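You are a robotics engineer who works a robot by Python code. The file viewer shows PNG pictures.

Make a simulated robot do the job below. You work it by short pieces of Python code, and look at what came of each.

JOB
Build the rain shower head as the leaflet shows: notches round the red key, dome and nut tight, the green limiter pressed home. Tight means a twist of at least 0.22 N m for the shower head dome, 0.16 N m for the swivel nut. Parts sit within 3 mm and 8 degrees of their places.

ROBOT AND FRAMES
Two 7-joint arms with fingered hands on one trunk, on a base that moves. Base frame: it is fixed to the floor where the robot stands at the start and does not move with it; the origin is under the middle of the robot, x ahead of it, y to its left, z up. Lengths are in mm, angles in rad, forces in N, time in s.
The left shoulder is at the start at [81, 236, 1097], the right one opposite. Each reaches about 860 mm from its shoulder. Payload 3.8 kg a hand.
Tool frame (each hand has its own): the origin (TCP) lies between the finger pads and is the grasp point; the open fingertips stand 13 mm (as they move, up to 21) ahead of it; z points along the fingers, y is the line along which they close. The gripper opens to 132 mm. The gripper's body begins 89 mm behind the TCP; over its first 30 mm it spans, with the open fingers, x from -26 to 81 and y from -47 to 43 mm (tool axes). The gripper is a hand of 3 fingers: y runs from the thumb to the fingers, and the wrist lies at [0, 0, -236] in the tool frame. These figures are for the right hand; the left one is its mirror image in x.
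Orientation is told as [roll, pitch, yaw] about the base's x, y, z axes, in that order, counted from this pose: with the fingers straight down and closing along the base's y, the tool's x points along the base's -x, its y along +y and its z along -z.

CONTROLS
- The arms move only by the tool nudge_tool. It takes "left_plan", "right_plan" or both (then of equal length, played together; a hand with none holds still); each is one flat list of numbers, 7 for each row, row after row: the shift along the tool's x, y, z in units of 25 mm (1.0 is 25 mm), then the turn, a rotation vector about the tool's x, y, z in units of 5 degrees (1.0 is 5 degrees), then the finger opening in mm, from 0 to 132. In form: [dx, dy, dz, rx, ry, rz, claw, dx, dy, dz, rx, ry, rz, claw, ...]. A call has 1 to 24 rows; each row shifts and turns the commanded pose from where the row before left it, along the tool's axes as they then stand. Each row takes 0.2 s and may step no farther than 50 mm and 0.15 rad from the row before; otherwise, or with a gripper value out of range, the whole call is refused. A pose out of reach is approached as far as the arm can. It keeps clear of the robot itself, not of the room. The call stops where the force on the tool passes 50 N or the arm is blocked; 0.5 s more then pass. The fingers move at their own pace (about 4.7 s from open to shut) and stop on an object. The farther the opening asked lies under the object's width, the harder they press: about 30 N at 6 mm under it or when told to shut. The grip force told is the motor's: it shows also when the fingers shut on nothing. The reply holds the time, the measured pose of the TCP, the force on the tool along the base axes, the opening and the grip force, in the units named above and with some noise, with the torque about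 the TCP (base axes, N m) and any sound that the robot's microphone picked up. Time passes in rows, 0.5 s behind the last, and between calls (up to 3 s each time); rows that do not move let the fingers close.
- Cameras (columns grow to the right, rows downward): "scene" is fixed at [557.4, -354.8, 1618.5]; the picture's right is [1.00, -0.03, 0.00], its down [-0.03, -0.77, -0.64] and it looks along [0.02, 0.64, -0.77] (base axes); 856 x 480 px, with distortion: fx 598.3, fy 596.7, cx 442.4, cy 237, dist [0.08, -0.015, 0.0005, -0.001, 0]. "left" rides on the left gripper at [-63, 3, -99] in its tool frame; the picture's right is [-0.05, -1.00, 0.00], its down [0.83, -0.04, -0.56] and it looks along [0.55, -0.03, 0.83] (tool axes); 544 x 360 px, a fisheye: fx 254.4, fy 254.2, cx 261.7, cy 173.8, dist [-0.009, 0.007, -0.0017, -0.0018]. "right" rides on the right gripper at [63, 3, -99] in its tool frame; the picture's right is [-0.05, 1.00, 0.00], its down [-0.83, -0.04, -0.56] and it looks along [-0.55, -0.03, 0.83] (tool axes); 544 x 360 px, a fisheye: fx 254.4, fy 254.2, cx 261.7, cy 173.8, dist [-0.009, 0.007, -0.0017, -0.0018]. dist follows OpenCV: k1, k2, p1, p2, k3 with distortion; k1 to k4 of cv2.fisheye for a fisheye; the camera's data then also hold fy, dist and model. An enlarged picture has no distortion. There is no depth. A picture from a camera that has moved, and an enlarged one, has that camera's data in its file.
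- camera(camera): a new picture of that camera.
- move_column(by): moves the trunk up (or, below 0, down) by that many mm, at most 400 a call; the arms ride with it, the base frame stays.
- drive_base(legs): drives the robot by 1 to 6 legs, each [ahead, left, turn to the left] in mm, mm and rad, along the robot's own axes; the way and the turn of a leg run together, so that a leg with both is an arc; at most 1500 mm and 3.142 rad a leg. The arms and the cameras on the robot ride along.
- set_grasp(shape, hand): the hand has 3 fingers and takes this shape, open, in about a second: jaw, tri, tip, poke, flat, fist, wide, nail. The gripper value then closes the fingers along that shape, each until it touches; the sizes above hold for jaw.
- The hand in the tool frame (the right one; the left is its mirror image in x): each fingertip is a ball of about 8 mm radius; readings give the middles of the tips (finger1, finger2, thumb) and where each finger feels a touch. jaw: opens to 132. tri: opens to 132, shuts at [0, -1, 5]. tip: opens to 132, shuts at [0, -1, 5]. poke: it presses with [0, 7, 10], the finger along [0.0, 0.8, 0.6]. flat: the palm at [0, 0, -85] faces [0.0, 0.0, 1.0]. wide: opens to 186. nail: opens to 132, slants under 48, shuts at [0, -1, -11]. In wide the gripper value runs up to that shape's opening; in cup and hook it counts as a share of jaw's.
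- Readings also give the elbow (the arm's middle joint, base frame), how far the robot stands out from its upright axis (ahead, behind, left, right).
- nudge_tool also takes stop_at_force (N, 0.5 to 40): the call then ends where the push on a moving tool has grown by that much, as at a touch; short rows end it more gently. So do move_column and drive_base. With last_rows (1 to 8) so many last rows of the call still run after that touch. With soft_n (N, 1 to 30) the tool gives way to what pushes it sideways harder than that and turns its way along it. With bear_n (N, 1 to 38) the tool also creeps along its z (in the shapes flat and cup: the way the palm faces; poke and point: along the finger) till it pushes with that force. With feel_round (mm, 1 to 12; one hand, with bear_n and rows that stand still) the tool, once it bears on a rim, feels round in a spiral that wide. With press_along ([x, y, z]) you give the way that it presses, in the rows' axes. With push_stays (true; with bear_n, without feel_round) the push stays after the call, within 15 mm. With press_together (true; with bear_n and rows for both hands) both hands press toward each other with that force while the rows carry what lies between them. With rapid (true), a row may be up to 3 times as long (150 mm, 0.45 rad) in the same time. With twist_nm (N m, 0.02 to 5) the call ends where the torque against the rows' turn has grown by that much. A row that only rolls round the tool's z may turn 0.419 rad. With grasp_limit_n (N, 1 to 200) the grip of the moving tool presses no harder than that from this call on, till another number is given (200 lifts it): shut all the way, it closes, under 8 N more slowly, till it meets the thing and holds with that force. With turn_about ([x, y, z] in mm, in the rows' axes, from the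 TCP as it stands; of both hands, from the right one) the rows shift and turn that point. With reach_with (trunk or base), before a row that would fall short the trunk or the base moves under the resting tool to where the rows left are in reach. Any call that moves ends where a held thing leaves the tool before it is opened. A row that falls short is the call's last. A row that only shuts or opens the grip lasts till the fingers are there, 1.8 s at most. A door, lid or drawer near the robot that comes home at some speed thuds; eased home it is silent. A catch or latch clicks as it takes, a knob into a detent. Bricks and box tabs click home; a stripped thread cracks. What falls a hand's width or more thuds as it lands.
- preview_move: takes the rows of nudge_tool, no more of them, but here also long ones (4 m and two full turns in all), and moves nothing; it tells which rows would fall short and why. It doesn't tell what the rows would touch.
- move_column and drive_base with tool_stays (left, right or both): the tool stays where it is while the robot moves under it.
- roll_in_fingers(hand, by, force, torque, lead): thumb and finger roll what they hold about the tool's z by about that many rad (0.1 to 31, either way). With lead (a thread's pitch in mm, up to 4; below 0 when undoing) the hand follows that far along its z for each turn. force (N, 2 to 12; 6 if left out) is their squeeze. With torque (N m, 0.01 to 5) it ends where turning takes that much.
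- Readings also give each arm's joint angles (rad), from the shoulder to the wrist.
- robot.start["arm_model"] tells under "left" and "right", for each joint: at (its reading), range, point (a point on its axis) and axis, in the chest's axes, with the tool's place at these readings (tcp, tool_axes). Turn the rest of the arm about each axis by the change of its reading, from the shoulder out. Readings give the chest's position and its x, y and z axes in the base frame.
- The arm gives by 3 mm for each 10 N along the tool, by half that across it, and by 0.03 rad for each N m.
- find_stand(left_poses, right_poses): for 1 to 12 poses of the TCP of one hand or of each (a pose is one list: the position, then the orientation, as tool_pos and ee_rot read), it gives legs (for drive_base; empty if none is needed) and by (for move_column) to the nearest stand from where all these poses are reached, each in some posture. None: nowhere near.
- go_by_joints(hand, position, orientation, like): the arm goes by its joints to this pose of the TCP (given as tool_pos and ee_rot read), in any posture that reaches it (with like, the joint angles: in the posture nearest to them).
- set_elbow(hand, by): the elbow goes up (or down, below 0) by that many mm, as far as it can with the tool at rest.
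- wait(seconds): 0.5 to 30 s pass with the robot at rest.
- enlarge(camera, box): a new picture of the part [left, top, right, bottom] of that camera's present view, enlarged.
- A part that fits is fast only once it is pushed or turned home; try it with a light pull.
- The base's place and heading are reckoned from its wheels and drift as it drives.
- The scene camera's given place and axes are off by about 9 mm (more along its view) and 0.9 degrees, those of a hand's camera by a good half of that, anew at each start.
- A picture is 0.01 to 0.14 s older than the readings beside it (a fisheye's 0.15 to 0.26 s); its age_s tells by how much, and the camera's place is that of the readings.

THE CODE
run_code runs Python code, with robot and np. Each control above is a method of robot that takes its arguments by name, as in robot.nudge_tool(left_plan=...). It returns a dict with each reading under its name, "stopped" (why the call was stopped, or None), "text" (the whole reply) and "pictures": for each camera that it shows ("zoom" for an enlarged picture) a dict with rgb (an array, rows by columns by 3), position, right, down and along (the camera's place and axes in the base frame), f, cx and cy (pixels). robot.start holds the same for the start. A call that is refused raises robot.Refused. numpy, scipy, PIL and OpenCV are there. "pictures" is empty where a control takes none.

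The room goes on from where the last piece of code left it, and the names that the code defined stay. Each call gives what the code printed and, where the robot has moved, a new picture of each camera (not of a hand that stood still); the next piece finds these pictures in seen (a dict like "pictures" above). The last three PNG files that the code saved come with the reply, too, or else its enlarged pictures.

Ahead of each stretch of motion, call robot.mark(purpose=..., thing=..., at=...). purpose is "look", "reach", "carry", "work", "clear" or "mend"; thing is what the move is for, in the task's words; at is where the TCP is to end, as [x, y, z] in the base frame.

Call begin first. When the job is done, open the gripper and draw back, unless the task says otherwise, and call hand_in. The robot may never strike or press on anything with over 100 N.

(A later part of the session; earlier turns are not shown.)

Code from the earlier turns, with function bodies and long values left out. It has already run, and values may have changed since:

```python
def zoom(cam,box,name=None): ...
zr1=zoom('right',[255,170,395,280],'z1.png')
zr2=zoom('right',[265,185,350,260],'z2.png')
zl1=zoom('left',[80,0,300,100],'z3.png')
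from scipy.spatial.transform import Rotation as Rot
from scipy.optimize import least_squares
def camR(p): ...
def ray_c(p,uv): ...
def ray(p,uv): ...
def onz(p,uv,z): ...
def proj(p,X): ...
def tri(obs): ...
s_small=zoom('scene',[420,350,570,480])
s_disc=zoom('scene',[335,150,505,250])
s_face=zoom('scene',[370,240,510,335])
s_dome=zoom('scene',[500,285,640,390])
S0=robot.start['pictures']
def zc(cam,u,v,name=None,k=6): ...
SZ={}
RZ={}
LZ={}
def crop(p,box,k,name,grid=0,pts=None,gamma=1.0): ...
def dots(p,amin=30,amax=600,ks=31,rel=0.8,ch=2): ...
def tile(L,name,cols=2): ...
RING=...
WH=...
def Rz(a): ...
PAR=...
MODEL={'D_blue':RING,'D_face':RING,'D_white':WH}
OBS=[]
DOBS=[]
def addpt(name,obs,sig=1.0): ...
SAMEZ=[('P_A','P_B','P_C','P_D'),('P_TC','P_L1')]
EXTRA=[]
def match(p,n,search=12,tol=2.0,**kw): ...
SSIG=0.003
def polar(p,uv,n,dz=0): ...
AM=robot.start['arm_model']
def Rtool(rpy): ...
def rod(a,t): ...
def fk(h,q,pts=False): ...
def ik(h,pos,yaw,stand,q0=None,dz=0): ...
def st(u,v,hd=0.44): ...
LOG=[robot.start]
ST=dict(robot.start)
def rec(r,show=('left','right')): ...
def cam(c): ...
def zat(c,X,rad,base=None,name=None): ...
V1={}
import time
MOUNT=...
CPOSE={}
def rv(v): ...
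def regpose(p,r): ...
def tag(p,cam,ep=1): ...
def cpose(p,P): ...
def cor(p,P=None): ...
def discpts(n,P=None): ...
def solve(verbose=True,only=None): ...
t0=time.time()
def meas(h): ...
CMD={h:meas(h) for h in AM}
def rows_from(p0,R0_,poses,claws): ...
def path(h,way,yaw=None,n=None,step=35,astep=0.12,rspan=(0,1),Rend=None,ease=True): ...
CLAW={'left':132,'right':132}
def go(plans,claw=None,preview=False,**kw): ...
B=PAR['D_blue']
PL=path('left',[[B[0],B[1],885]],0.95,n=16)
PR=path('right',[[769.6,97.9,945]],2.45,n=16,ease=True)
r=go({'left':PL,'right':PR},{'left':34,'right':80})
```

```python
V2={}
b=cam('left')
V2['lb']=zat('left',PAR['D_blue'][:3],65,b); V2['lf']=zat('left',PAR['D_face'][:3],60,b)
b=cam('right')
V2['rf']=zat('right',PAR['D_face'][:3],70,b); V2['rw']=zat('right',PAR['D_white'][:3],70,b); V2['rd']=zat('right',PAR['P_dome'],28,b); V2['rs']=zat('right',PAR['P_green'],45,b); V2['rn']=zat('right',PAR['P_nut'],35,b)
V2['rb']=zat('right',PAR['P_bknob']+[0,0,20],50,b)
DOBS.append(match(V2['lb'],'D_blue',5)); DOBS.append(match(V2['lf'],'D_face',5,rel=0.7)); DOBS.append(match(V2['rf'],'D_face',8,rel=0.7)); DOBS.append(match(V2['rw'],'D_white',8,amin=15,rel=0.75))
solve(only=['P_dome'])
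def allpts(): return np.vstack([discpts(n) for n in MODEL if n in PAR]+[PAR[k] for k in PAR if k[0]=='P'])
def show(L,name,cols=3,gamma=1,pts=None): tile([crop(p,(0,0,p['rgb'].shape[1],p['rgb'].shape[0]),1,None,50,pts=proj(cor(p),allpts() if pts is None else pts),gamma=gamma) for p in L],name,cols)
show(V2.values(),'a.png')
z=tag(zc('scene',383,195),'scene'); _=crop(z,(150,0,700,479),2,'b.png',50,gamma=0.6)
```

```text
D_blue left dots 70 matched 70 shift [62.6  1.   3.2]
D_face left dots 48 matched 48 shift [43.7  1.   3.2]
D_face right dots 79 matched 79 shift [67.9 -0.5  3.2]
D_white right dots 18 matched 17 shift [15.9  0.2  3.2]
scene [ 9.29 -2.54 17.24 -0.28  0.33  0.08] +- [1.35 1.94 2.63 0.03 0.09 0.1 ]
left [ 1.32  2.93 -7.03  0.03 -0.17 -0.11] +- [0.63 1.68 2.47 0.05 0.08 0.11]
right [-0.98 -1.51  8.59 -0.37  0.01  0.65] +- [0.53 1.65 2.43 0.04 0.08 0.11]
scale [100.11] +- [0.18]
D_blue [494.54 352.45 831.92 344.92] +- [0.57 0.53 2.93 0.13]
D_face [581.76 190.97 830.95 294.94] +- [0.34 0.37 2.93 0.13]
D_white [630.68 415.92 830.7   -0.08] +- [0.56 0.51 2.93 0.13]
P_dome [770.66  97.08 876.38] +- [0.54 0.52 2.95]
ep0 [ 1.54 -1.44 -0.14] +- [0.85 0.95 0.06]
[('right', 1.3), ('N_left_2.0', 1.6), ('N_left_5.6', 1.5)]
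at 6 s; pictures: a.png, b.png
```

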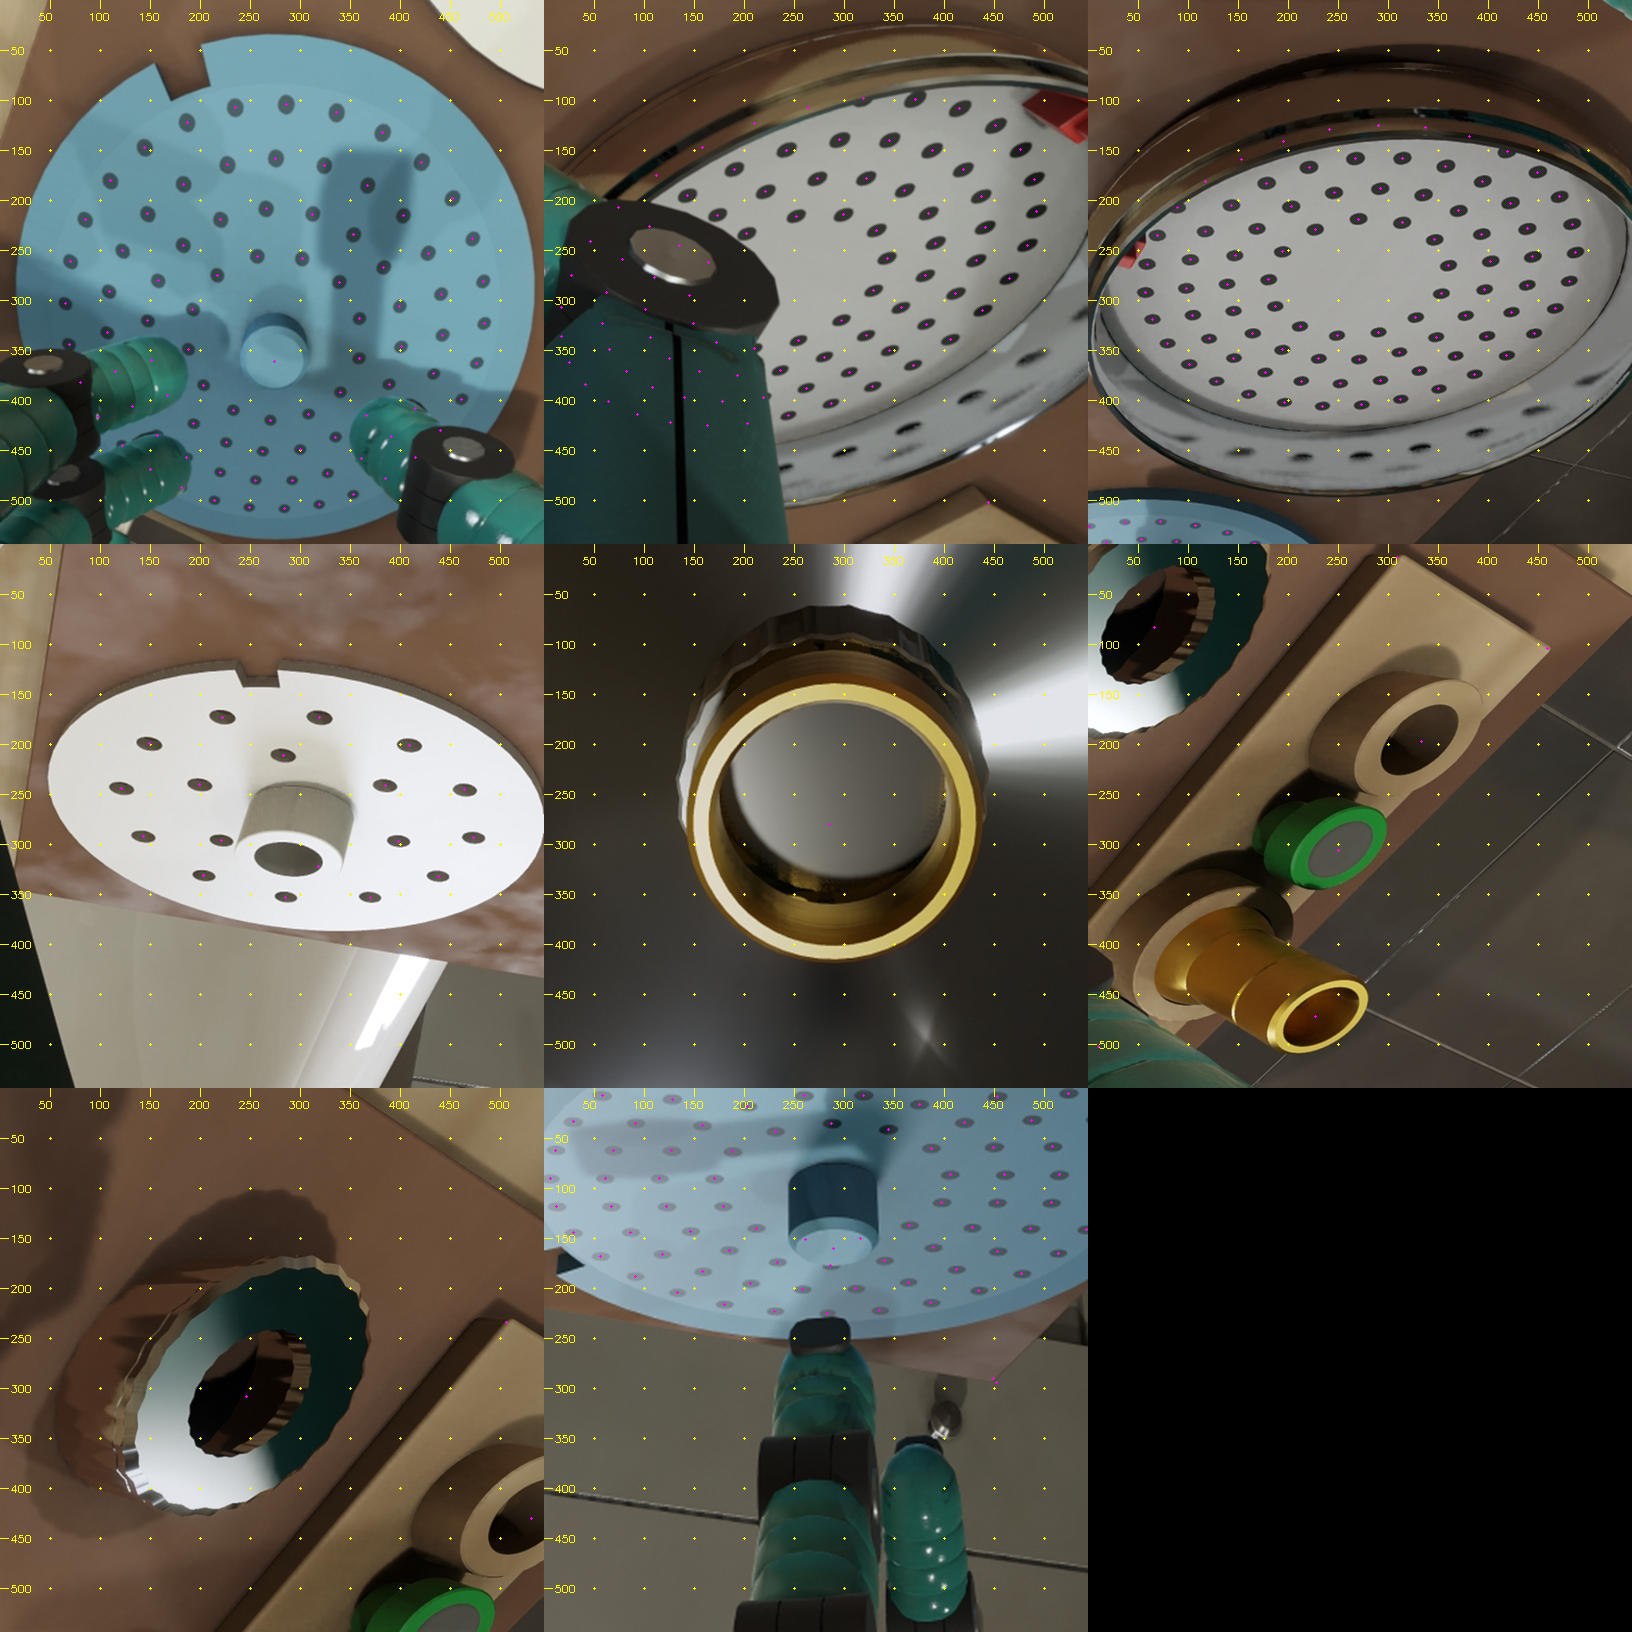

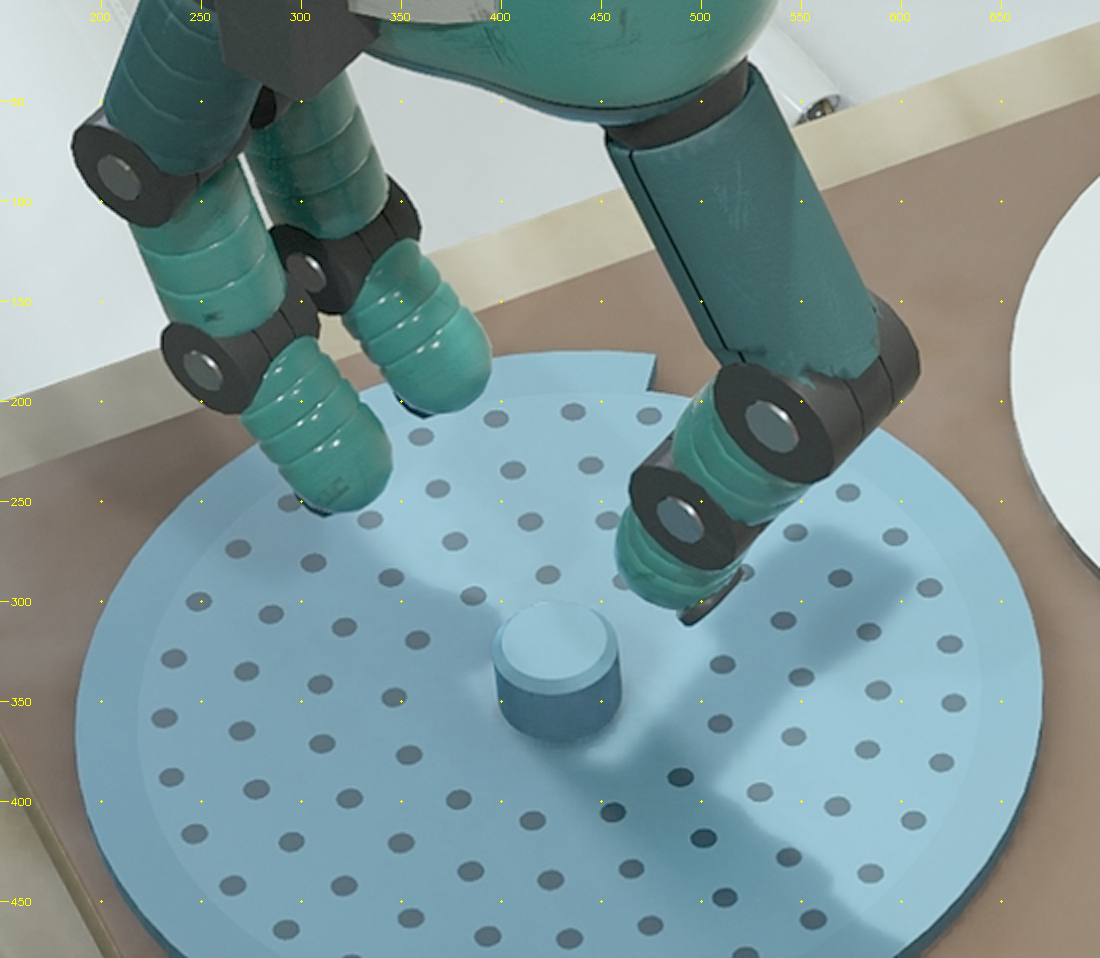

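```python
def toolpose(h,key=None):
    key=key or 'N_%s_%.1f'%(h,ST['t']); o,R=CPOSE[key]; c=PAR.get(key,np.zeros(6)); o=o+R@c[:3]; R=R@rv(c[3:])
    Rt=R@MOUNT[h][1].T; return o-Rt@MOUNT[h][0],Rt
def sph(p,X,r,n=40):
    o=cor(p)['position']; d=X-o; L=np.linalg.norm(d); d/=L; a=np.cross(d,[0,0,1.]); a/=np.linalg.norm(a); b=np.cross(d,a); t=np.linspace(0,2*np.pi,n,endpoint=False)[:,None]
    return X+r/np.sqrt(1-(r/L)**2)*(np.cos(t)*a+np.sin(t)*b)
def circ(X,r,n=60): t=np.linspace(0,2*np.pi,n,endpoint=False); return np.array(X)+r*np.c_[np.cos(t),np.sin(t),0*t]
def tipsW(h,w):
    o,R=toolpose(h); return np.array([[12,8+w/2,5],[-12,8+w/2,5],[0,-9-w/2,4]])@R.T+o
TL=tipsW('left',34.3); TR=tipsW('right',80)
zl=zat('left',TL.mean(0),40); zr=zat('right',TR[:2].mean(0),25); zr_=zat('right',TR[2],25)
ims=[]
for p,T in ((zl,TL),(zr,TR),(zr_,TR),(V2['rb'],TL)): ims.append(crop(p,(0,0,544,544),1.5,None,50,gamma=0.7,pts=proj(cor(p),np.vstack([sph(p,X,r) for X,r in zip(T,(8,8,9))]))))
tile(ims,'a.png',2)
_=crop(z,(250,120,570,340),4,'b.png',50,gamma=0.6,pts=proj(cor(z),np.vstack([sph(z,X,r) for X,r in zip(TL,(8,8,9))])))
```

```text
at 6 s; pictures: a.png, b.png
```

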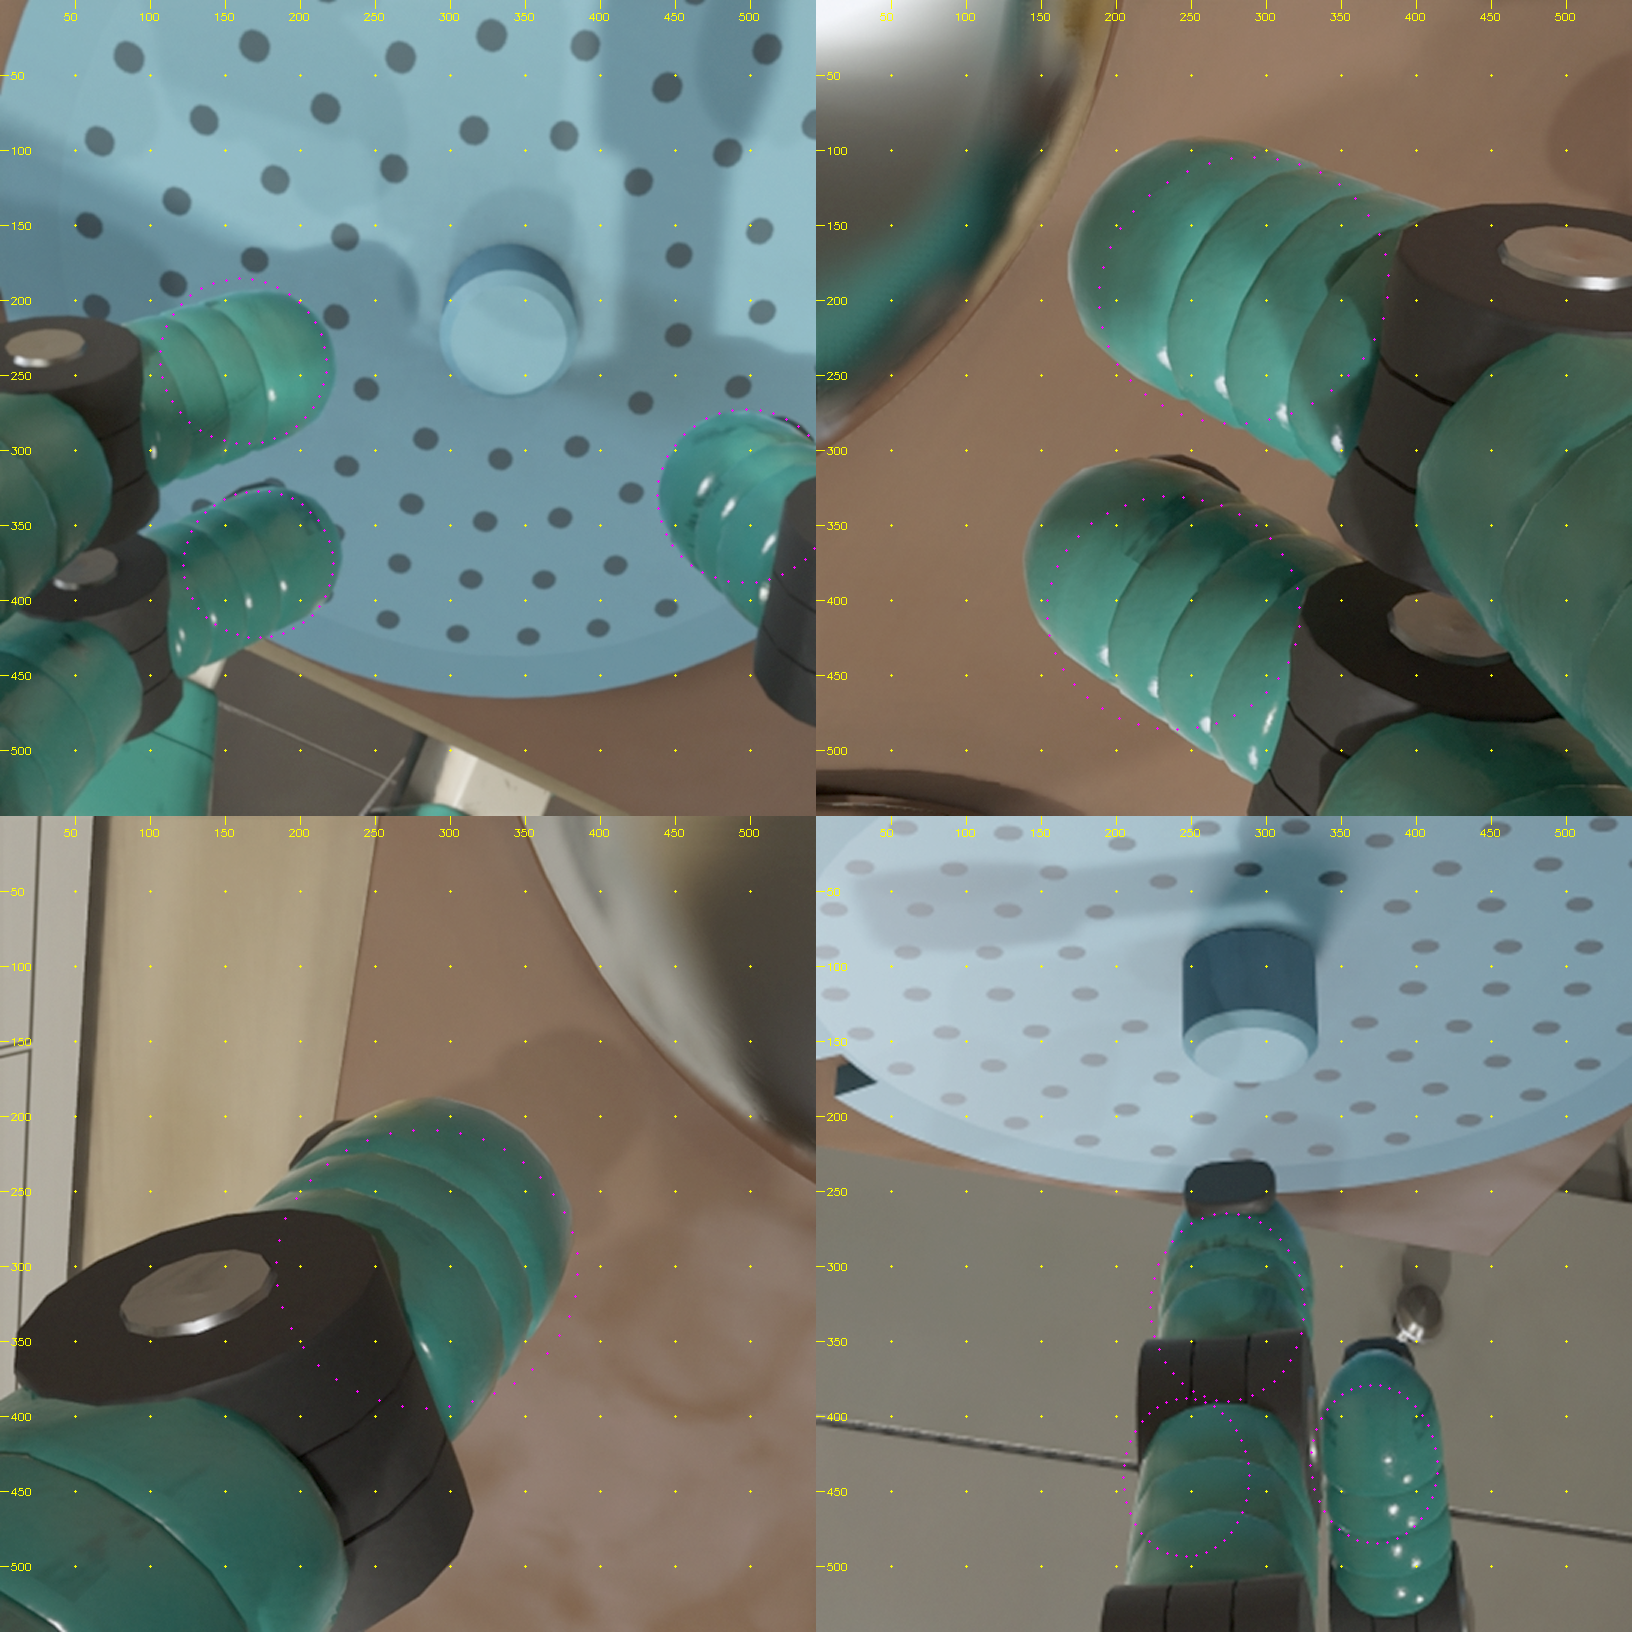

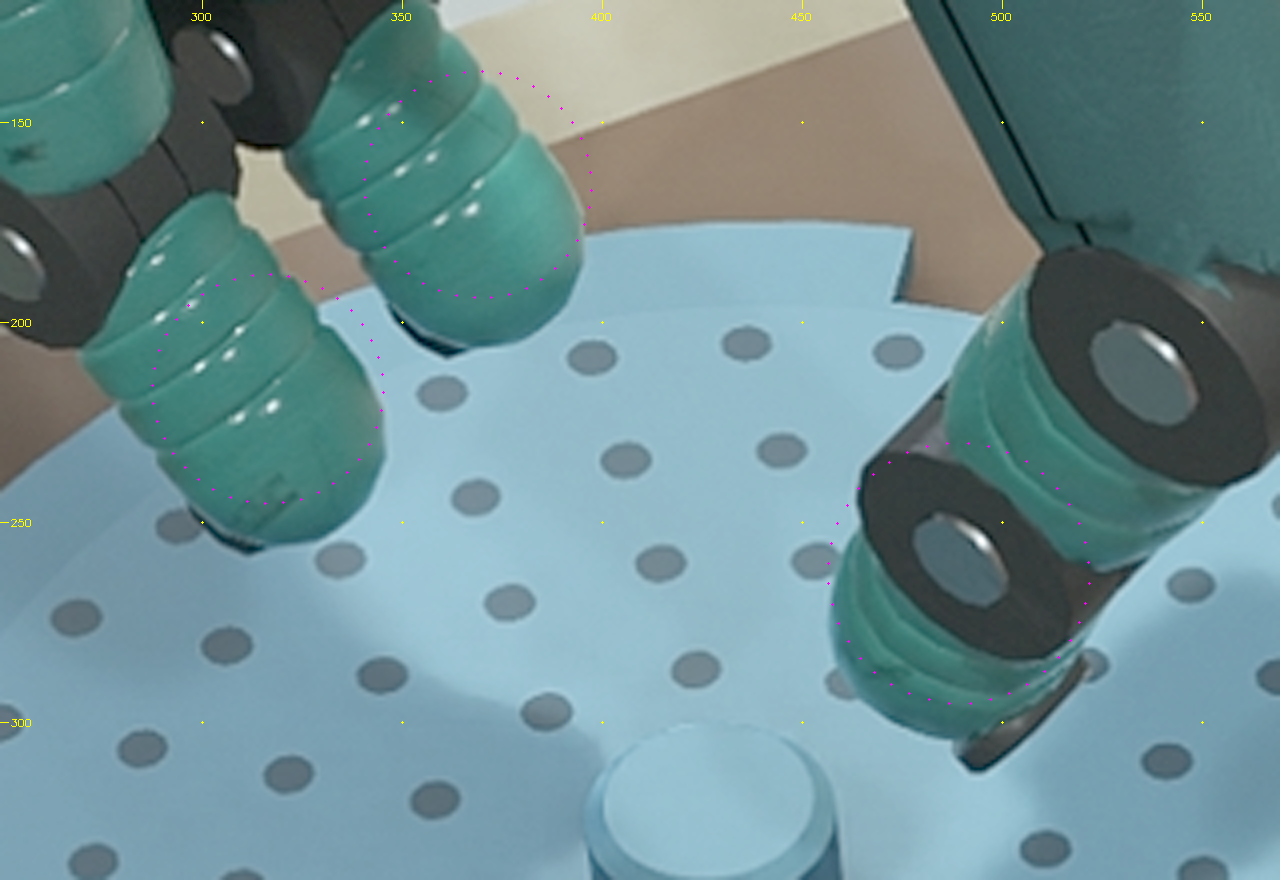

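```python
o,R=toolpose('left'); print(o, zl['age_s'], z['age_s'], V2['rb']['age_s'], zl['position'], LOG[-1]['pictures']['left']['position'] if LOG[-1]['pictures'] else None)
def f(x):
    x0,y,zz,hw,yt,zt,ht=x; W=lambda *a:o+R@np.array(a)
    return np.r_[proj(cor(zl),W(x0-12-hw,y,zz))-(30,229),proj(cor(zl),W(x0+12-hw,y,zz))-(57,377),proj(cor(z),W(x0+12+hw,y,zz))-(250,184),proj(cor(z),W(x0-12+hw,y,zz))-(301.5,135),proj(cor(V2['lb']),W(x0-ht,yt,zt))-(462,448),proj(cor(z),W(x0+ht,yt,zt))-(489,259)]
s=least_squares(f,[0,35,-15,9,-35,-15,10]); print(s.x,s.fun)
def ontool(h,p,uv,ax,val,key=None):
    o,R=toolpose(h,key); c,d=ray(cor(p),uv); c=R.T@(c-o); d=d@R
    return np.squeeze(c+d*((val-c[ax])/d[:,ax])[:,None])
print('thumb nail',ontool('left',z,(492,312),0,5),ontool('left',z,(521,284),0,5),'finger nail',ontool('left',z,(312,257),0,16))
for y in (-24,-27,-30): print(ontool('left',V2['rb'],(276,230),1,y),ontool('left',V2['rb'],(375,348),1,-y))
print('balls',ontool('left',z,(319,229.5),0,12),ontool('left',zl,(172,243),0,-12),ontool('left',zl,(180,373),0,12),ontool('left',z,(487.5,274),0,0),ontool('left',zl,(492,327),0,0))
print({k:(v[:3],v[3:]*1000) for k,v in PAR.items() if k[0]=='N'})
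```

```text
[493.73 353.53 886.18] 0.232 0.032 0.173 [527.9 404.9 985.7] None
[  1.33  39.84  -6.85   7.87 -35.09 -12.25   9.35] [ 0.06 -1.7  -1.47  2.09  0.08  1.98  2.42 -0.17  0.02  0.35 -0.29  0.44]
thumb nail [  5.   -29.8   17.44] [  5.   -41.    -0.85] finger nail [16.   25.23 17.96]
[  0.43 -24.    20.16] [13.58 24.   18.17]
[  0.8 -27.   18.9] [13.34 27.   19.28]
[  1.17 -30.    17.64] [13.09 30.   20.4 ]
balls [12.   24.89 10.01] [-12.    23.67   4.45] [12.   24.05  5.91] [  0.   -25.17   9.15] [  0.   -25.72   5.05]
{'N_right_0.0': (array([-0.11,  0.04, -0.02]), array([ 0.24, -0.27, -0.21])), 'N_left_0.0': (array([-0.12, -0.16,  0.25]), array([-0.5 ,  0.39,  0.37])), 'N_right_2.0': (array([-0.07, -0.23,  0.14]), array([-0.82,  1.65, -1.2 ])), 'N_left_2.0': (array([0.33, 1.23, 0.11]), array([ 1.21,  0.07, -0.39])), 'N_left_5.6': (array([-0.06, -1.12, -0.43]), array([-0.71, -0.69, -0.03])), 'N_right_5.6': (array([ 0.15,  0.06, -0.1 ]), array([ 0.32, -1.69,  2.16]))}
at 6 s; pictures: none, as the robot has not moved
```

```python
def toolposeP(h,key,P):
    o,R=CPOSE[key]; c=P.get(key,np.zeros(6)); o=o+R@c[:3]; R=R@rv(c[3:]); Rt=R@MOUNT[h][1].T; return o-Rt@MOUNT[h][0],Rt
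def pjP(p,X,P):
    o,Rm=cpose(p,P); c=(X-o)@Rm; return c[...,:2]/c[...,2:]*p['f']+(p['cx'],p['cy'])
PAR['G_pins']=s.x[1:].copy()
def ex_pins(P,zl=zl,z=z,lb=V2['lb']):
    o,R=toolposeP('left','N_left_5.6',P); y,zz,hw,yt,zt,ht=P['G_pins']; W=lambda *a:o+R@np.array(a)
    return np.r_[np.r_[pjP(zl,W(-12-hw,y,zz),P)-(30,229),pjP(zl,W(12-hw,y,zz),P)-(57,377),pjP(z,W(12+hw,y,zz),P)-(250,184),pjP(z,W(-12+hw,y,zz),P)-(301.5,135),pjP(lb,W(-ht,yt,zt),P)-(462,448),pjP(z,W(ht,yt,zt),P)-(489,259)]/1.5,
      (pjP(z,W(12,25.1,5),P)-(317.5,227.5))/3,(pjP(z,W(-12,25.1,5),P)-(367.5,178))/3,(pjP(z,W(0,-26.1,4),P)-(489,272))/3]
EXTRA.append(ex_pins)
DOBS.append(match(V2['rb'],'D_blue',1,tol=1))
addpt('dome',[(V2['rd'],(290,272))],3); addpt('green',[(V2['rs'],(251,304))],1.5); addpt('stem',[(V2['rs'],(229,472))],1.5); addpt('cup',[(V2['rs'],(331,195))],1.5); addpt('nut',[(V2['rn'],(249,306))],2)
solve(only=['P_dome','P_bknob','P_MC','P_A'])
B=PAR['D_blue']
```

```text
D_blue right dots 47 matched 47 shift [41.9  0.5 -0.2]
scene [ 8.12 -4.82 15.66 -0.28  0.43  0.21] +- [0.94 0.71 1.26 0.03 0.05 0.06]
left [  1.68   3.6  -10.25   0.02  -0.28   0.02] +- [0.44 0.48 0.61 0.05 0.06 0.07]
right [-0.41  0.36  6.19 -0.37 -0.1   0.8 ] +- [0.39 0.56 0.73 0.04 0.06 0.07]
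scale [100.02] +- [0.14]
D_blue [495.38 352.98 835.24 344.77] +- [0.34 0.36 0.88 0.07]
D_face [582.08 191.4  834.23 294.77] +- [0.29 0.27 0.88 0.08]
D_white [631.61 416.04 833.99  -0.25] +- [0.32 0.4  0.88 0.08]
P_MC [394.59 395.04 831.67] +- [0.57 1.08 1.53]
P_A [576.17  45.2  838.18] +- [0.48 0.45 0.95]
P_dome [770.53  96.69 879.73] +- [0.45 0.46 0.93]
P_bknob [495.39 352.99 847.46] +- [0.35 0.37 1.05]
ep0 [ 0.89 -0.51 -0.13] +- [0.63 0.72 0.05]
G_pins [   39.7    -10.05     7.92 -2011.4   -885.17   534.58] +- [ 0.65  1.24  0.63 27.52 54.22 22.76]
[('right', 1.4), ('N_left_2.0', 1.6), ('N_right_5.6', 1.2), ('P_cup:N_right_2.0', 1.2), ('P_dome:N_right_5.6', 1.7)]
at 6 s; pictures: none, as the robot has not moved
```

```python
Rg=Rtool([0,0,0.95]); g=B[:3]-Rg@[0,2.5,0]
robot.mark(purpose='reach',thing='blue nozzle disc',at=[float(g[0]),float(g[1]),850.])
P=path('left',[[g[0],g[1],855]],0.95,n=6)+[(np.array([g[0],g[1],zz]),Rg) for zz in np.arange(854,847.9,-1)]
r=go({'left':P},{'left':26},stop_at_force=2)
print(r['text'])
```

```text
t 9.0 stopped: stopped in row 13 (left hand): the force on the tool changed by as much as was asked; the commanded pose now lies on the row's line, as far along as the tool got
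  left pos [497.1, 352.0, 850.8] rot [0.002, -0.004, 0.948] F [-0.2, 0.1, 0.6] T [0.0, 0.0, -0.03] w 26.3 gf 0.0
    tips [[-12.0, 20.8, 4.8], [11.2, 21.9, 5.0], [-0.3, -21.9, 4.2]] q [1.644, 1.056, -1.108, 2.149, -1.627, 1.62, 0.426]
  extra {"left joints allow a turn about the tool's z of": [3.316, -2.618], 'stopped in row 13 (left hand)': "the force on the tool changed by as much as was asked; the commanded pose now lies on the row's line, as far along as the tool got"}
    err [-0.31  0.47  2.8 ] [ 4.42 -0.7  -2.  ]
t: 9.0
left_tool_pos: [497.1, 352.0, 850.8]
left_ee_rot: [0.002, -0.004, 0.948]
left_ft_force: [-0.2, 0.1, 0.6]
left_torque: [0.0, 0.0, -0.03]
left_gripper_width: 26.3
left_gripper_force: 0.0
left_shape: jaw
left_fingertips: [[-12.0, 20.8, 4.8], [11.2, 21.9, 5.0], [-0.3, -21.9, 4.2]]
left_joint angles: [1.644, 1.056, -1.108, 2.149, -1.627, 1.62, 0.426]
left_elbow: [323.9, 595.3, 1074.7]
right_tool_pos: [769.1, 99.5, 945.6]
right_ee_rot: [0.006, -0.002, 2.446]
right_ft_force: [-0.1, 0.4, 0.7]
right_torque: [0.0, 0.02, 0.02]
right_gripper_width: 79.8
right_gripper_force: 0.0
right_shape: jaw
right_fingertips: [[11.3, 48.0, 4.5], [-11.9, 47.8, 5.0], [0.1, -48.4, 4.1]]
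right_joint angles: [1.84, 1.086, -1.084, 1.52, 1.637, -1.749, -2.752]
right_elbow: [653.9, -168.4, 1128.9]
left joints allow a turn about the tool's z of: [3.316, -2.618]
trunk travel left (down, up): [-395.0, 87.0]
robot x, y, heading: [168.4, 70.4, 0.405]
stands out: [636.0, 280.0, 483.0, 483.0]
chest position: [201.1, 85.4, 1095.6]
chest axes: [[0.8378, 0.3547, -0.415], [-0.3898, 0.9209, 0.0], [0.3822, 0.1618, 0.9098]]
stopped in row 13 (left hand): the force on the tool changed by as much as was asked; the commanded pose now lies on the row's line, as far along as the tool got
at 9 s; pictures: scene, left
```

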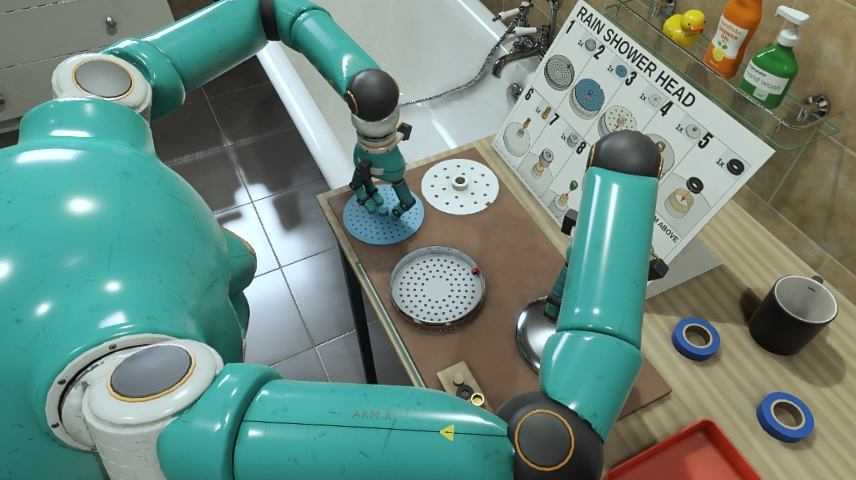

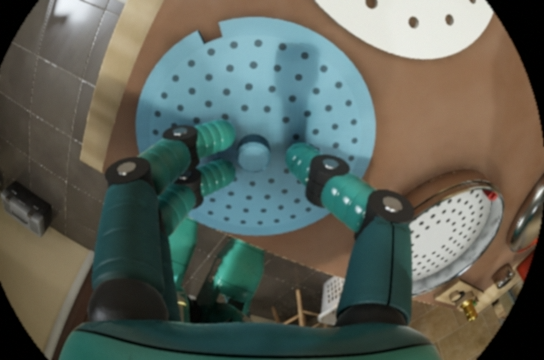

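```python
V3={'lb':zat('left',B[:3],60),'rb':zat('right',B[:3]+[0,0,10],40),'s':tag(zc('scene',383,205),'scene')}
DOBS.append(match(V3['lb'],'D_blue',3)); solve(only=['P_bknob'])
TL=tipsW('left',26); print(toolpose('left'))
p=V3['s']; a=crop(p,(280,130,580,350),3,None,50,gamma=0.6,pts=proj(cor(p),np.vstack([sph(p,X,r) for X,r in zip(TL,(8,8,9))])))
p=V3['rb']; b=crop(p,(150,150,420,420),3,None,50,gamma=0.6,pts=proj(cor(p),np.vstack([sph(p,X,r) for X,r in zip(TL,(8,8,9))])))
tile([a,b[::-1,::-1]],'a.png')
```

```text
D_blue left dots 59 matched 58 shift [44.2  0.8  1.5]
scene [ 8.32 -5.09 16.38 -0.28  0.42  0.2 ] +- [0.92 0.7  1.25 0.03 0.05 0.06]
left [  1.93   3.66 -10.19   0.03  -0.27  -0.01] +- [0.42 0.48 0.6  0.05 0.05 0.07]
right [-0.37  0.71  6.11 -0.37 -0.09  0.78] +- [0.39 0.54 0.73 0.04 0.06 0.07]
scale [99.89] +- [0.14]
D_blue [495.49 352.66 835.91 344.78] +- [0.33 0.33 0.83 0.07]
D_face [582.11 191.32 834.89 294.78] +- [0.3  0.26 0.84 0.07]
D_white [631.52 415.66 834.66  -0.24] +- [0.3  0.38 0.84 0.07]
P_bknob [495.5  352.67 848.11] +- [0.35 0.34 1.02]
ep0 [ 1.11 -0.32 -0.14] +- [0.63 0.7  0.05]
G_pins [   39.4    -10.14     7.88 -2024.18  -891.16   534.95] +- [ 0.63  1.24  0.63 26.29 53.84 22.69]
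[('right', 1.3), ('N_left_2.0', 1.9), ('N_right_5.6', 1.2), ('P_cup:N_right_2.0', 1.3), ('P_dome:N_right_5.6', 1.7)]
(array([497.8 , 351.81, 850.04]), array([[-0.58, -0.81,  0.  ],
       [-0.81,  0.58,  0.  ],
       [-0.  ,  0.  , -1.  ]]))
at 9 s; pictures: a.png
```

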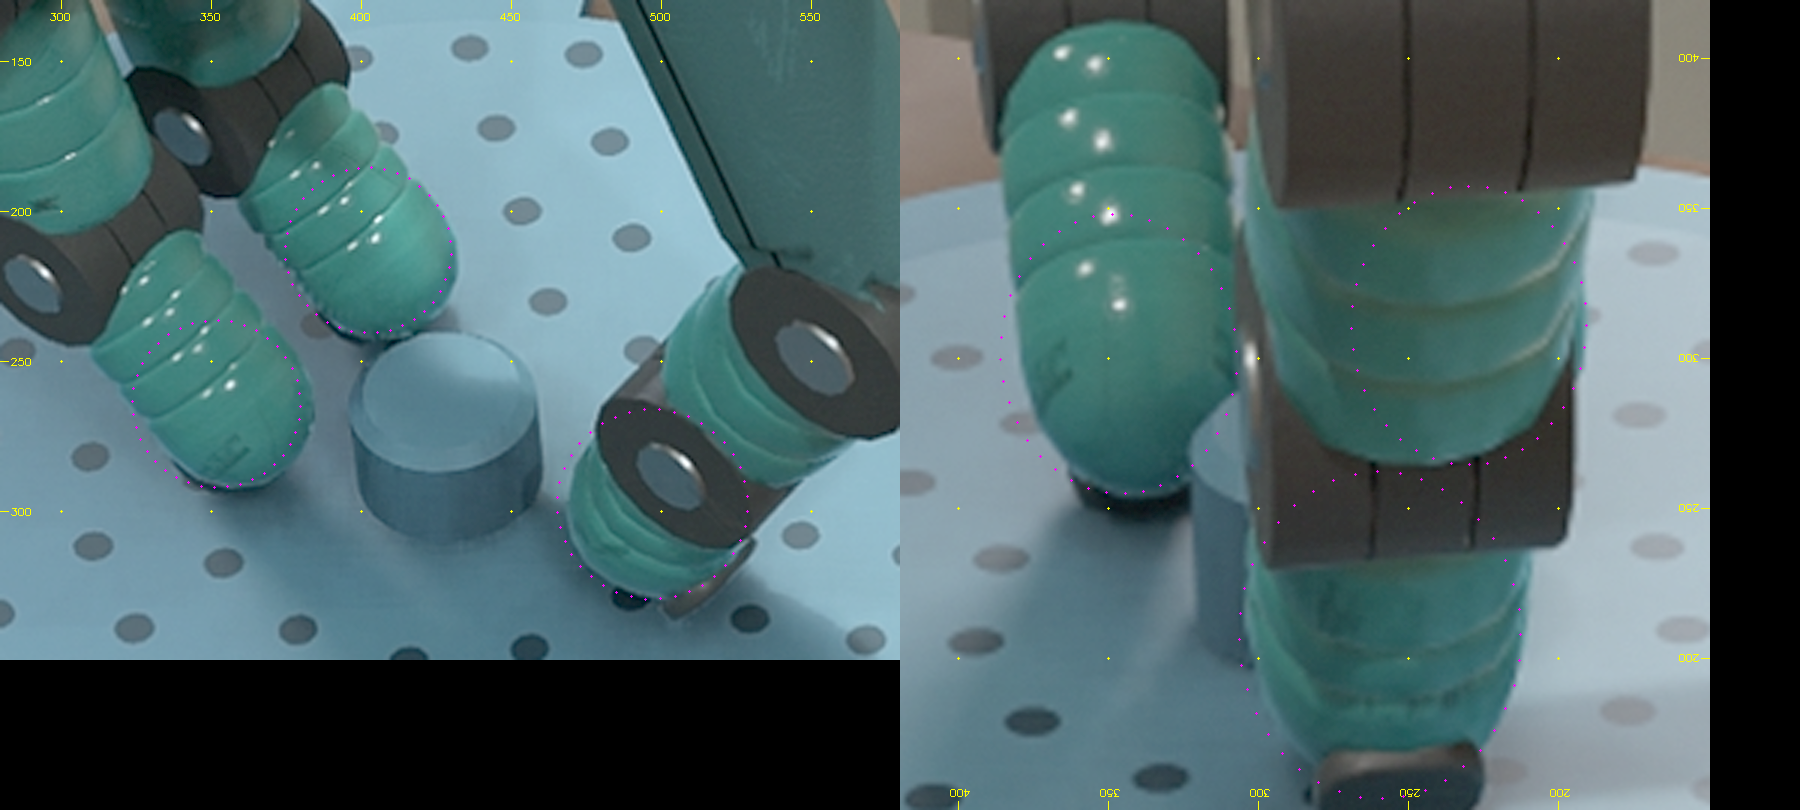

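```python
CMD['left']=(np.array([g[0],g[1],850.5]),Rg)
def hold(h,n=1): return [CMD[h]]*n
r=go({'left':hold('left',1)},{'left':0},grasp_limit_n=12)
```

```text
t 10.4 stopped: None
  left pos [498.0, 350.4, 851.0] rot [0.002, -0.006, 0.948] F [-0.4, -0.6, -0.1] T [-0.01, 0.04, -0.01] w 10.3 gf 8.9
    tips [[-11.7, 11.4, 5.0], [12.1, 10.6, 5.4], [0.3, -13.1, 4.1]] q [1.644, 1.052, -1.11, 2.149, -1.628, 1.62, 0.429]
  extra {'left_mean force': [-0.49, 0.44, 0.66], 'left_touch': [[-6.9, 8.3, 5.5], [7.0, 9.0, 5.5], [-0.7, -7.3, 4.0]], 'right_mean force': [-0.06, -0.2, -0.04], "left joints allow a turn about the tool's z of": [3.316, -2.618]}
    err [ 0.59 -1.13  0.5 ] [ 6.04 -1.87 -1.99]
at 10 s; pictures: scene, left
```

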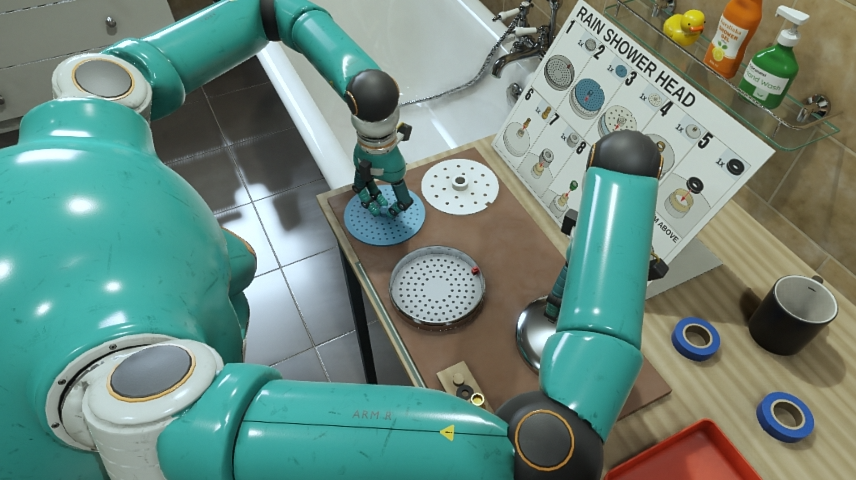

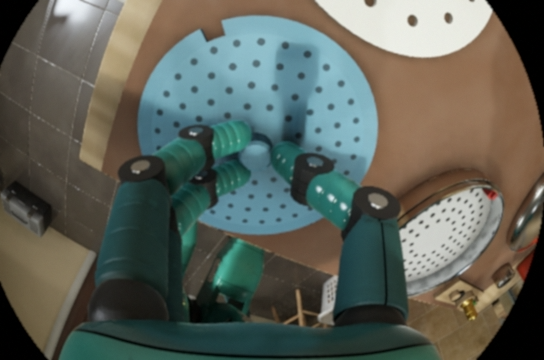

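```python
F=PAR['D_face']; yw=0.95+(F[3]-PAR['D_blue'][3]); Rp_=Rtool([0,0,yw]); t=F[:3]-Rp_@[0,1.5,0]
robot.mark(purpose='carry',thing='blue nozzle disc',at=[float(t[0]),float(t[1]),853.])
P=path('left',[[g[0],g[1],893],[t[0],t[1],893],[t[0],t[1],880]],yw,n=14)
r=go({'left':P})
```

```text
t 13.6 stopped: None
  left pos [581.7, 189.9, 879.2] rot [-0.005, 0.003, 0.08] F [0.4, 0.7, -0.5] T [-0.01, 0.02, 0.01] w 8.4 gf 11.7
    tips [[-12.0, 11.2, 4.6], [12.1, 10.6, 5.4], [-0.1, -13.4, 4.8]] q [1.881, 0.515, -1.168, 1.717, -1.62, 1.684, -0.297]
  extra {'left_touch': [[-7.1, 8.1, 5.4], [7.4, 8.4, 5.4], [-0.2, -6.8, 4.1]], "left joints allow a turn about the tool's z of": [2.618, -3.316]}
    err [-0.53  0.07 -0.8 ] [-5.22  2.6   2.56]
at 14 s; pictures: scene, left
```

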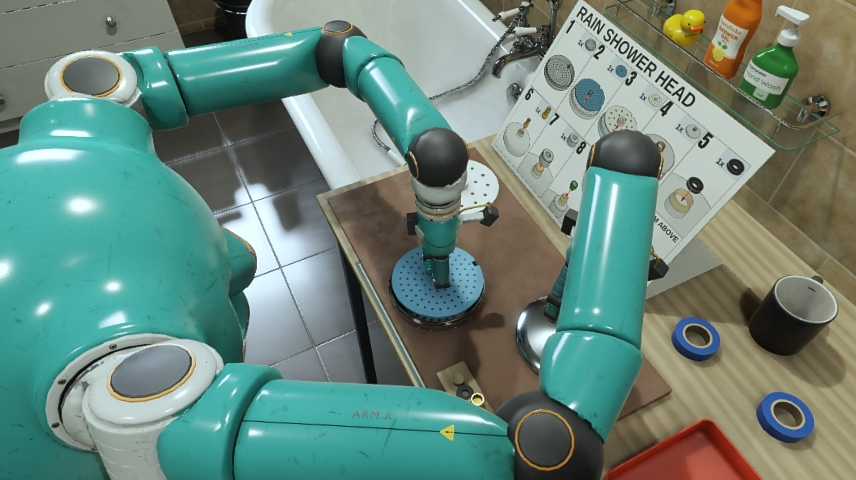

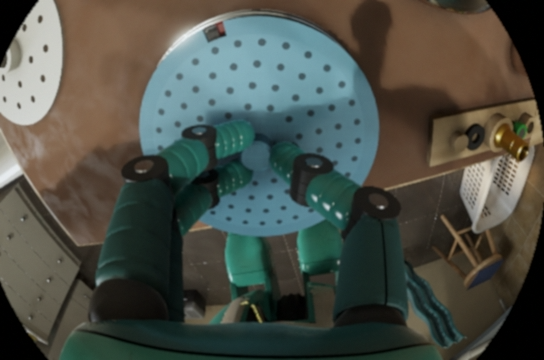

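```python
def matchM(p,M,search=3,tol=1.5,**kw):
    d=dots(p,**kw); c=M.mean(0); n=np.linalg.svd(M-c)[2][2]; o,dr=ray(cor(p),d); Q=o+dr*(((c-o)@n)/(dr@n))[:,None]
    best=(-1,)
    for dx in np.arange(-search,search+.1,.5):
        for dy in np.arange(-search,search+.1,.5):
            D=np.linalg.norm((Q+[dx,dy,0])[:,None]-M[None],axis=2).min(1); sc=np.exp(-(D/1.2)**2).sum()
            if sc>best[0]: best=(sc,dx,dy)
    D=np.linalg.norm((Q+[best[1],best[2],0])[:,None]-M[None],axis=2); ok=D.min(1)<tol
    return D.argmin(1)[ok],d[ok]
def fitdisc(pics,Mod,x0,search=3,**kw):
    x=np.array([x0[0],x0[1],x0[2],0,0,x0[3]],float)
    pts=lambda x:(Mod*PAR['scale'][0])@(rv(np.array([x[3],x[4],0]))@Rz(x[5])).T+x[:3]
    for it in range(2):
        O=[(p,*matchM(p,pts(x),search if it==0 else 1,2.5 if it==0 else 0.8,**kw)) for p in pics]
        s=least_squares(lambda x:np.concatenate([(pjP(p,pts(x)[i],PAR)-uv).ravel() for p,i,uv in O]),x,loss='soft_l1',f_scale=0.5); x=s.x
    print([p['cam'] for p in pics],[len(i) for p,i,uv in O],'pos',x[:3],'tilt/yaw deg',np.degrees(x[3:]),'rms',round(float(np.sqrt(np.mean(s.fun**2))),2))
    return x
c0=np.array([F[0],F[1],864.5,F[3]])
V4={'s':tag(zc('scene',437,287),'scene'),'r':zat('right',c0[:3],75),'l':zat('left',c0[:3],75),'rw':zat('right',PAR['D_white'][:3],70)}
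for k in ('r','rw'): V4[k]['key']='N_right_5.6'
print('target',F[:3],np.degrees(F[3]))
xs=fitdisc([V4['s']],RING,c0); xr=fitdisc([V4['r']],RING,c0); xl=fitdisc([V4['l']],RING,c0); xb=fitdisc([V4['s'],V4['r']],RING,c0)
print(PAR['D_white']); _=fitdisc([V4['rw']],WH,PAR['D_white'],amin=15,rel=0.75)
show(V4.values(),'a.png',2,pts=circ([F[0],F[1],F[2]+18],72.3))
```

```text
target [582.11 191.32 834.89] 294.78233078034964
['scene'] [70] pos [583.2  190.25 864.65] tilt/yaw deg [ -1.77   1.24 295.06] rms 0.19
['right'] [64] pos [582.95 191.19 867.09] tilt/yaw deg [ -1.19   1.12 295.71] rms 0.15
['left'] [57] pos [581.58 189.87 864.77] tilt/yaw deg [ -1.66   1.14 294.98] rms 0.12
['scene', 'right'] [39, 29] pos [583.14 191.07 865.62] tilt/yaw deg [ -0.46  -1.77 295.21] rms 1.61
[631.52 415.66 834.66  -0.  ]
['right'] [17] pos [631.84 415.81 835.22] tilt/yaw deg [ 0.03  0.03 -0.3 ] rms 0.04
at 14 s; pictures: a.png
```

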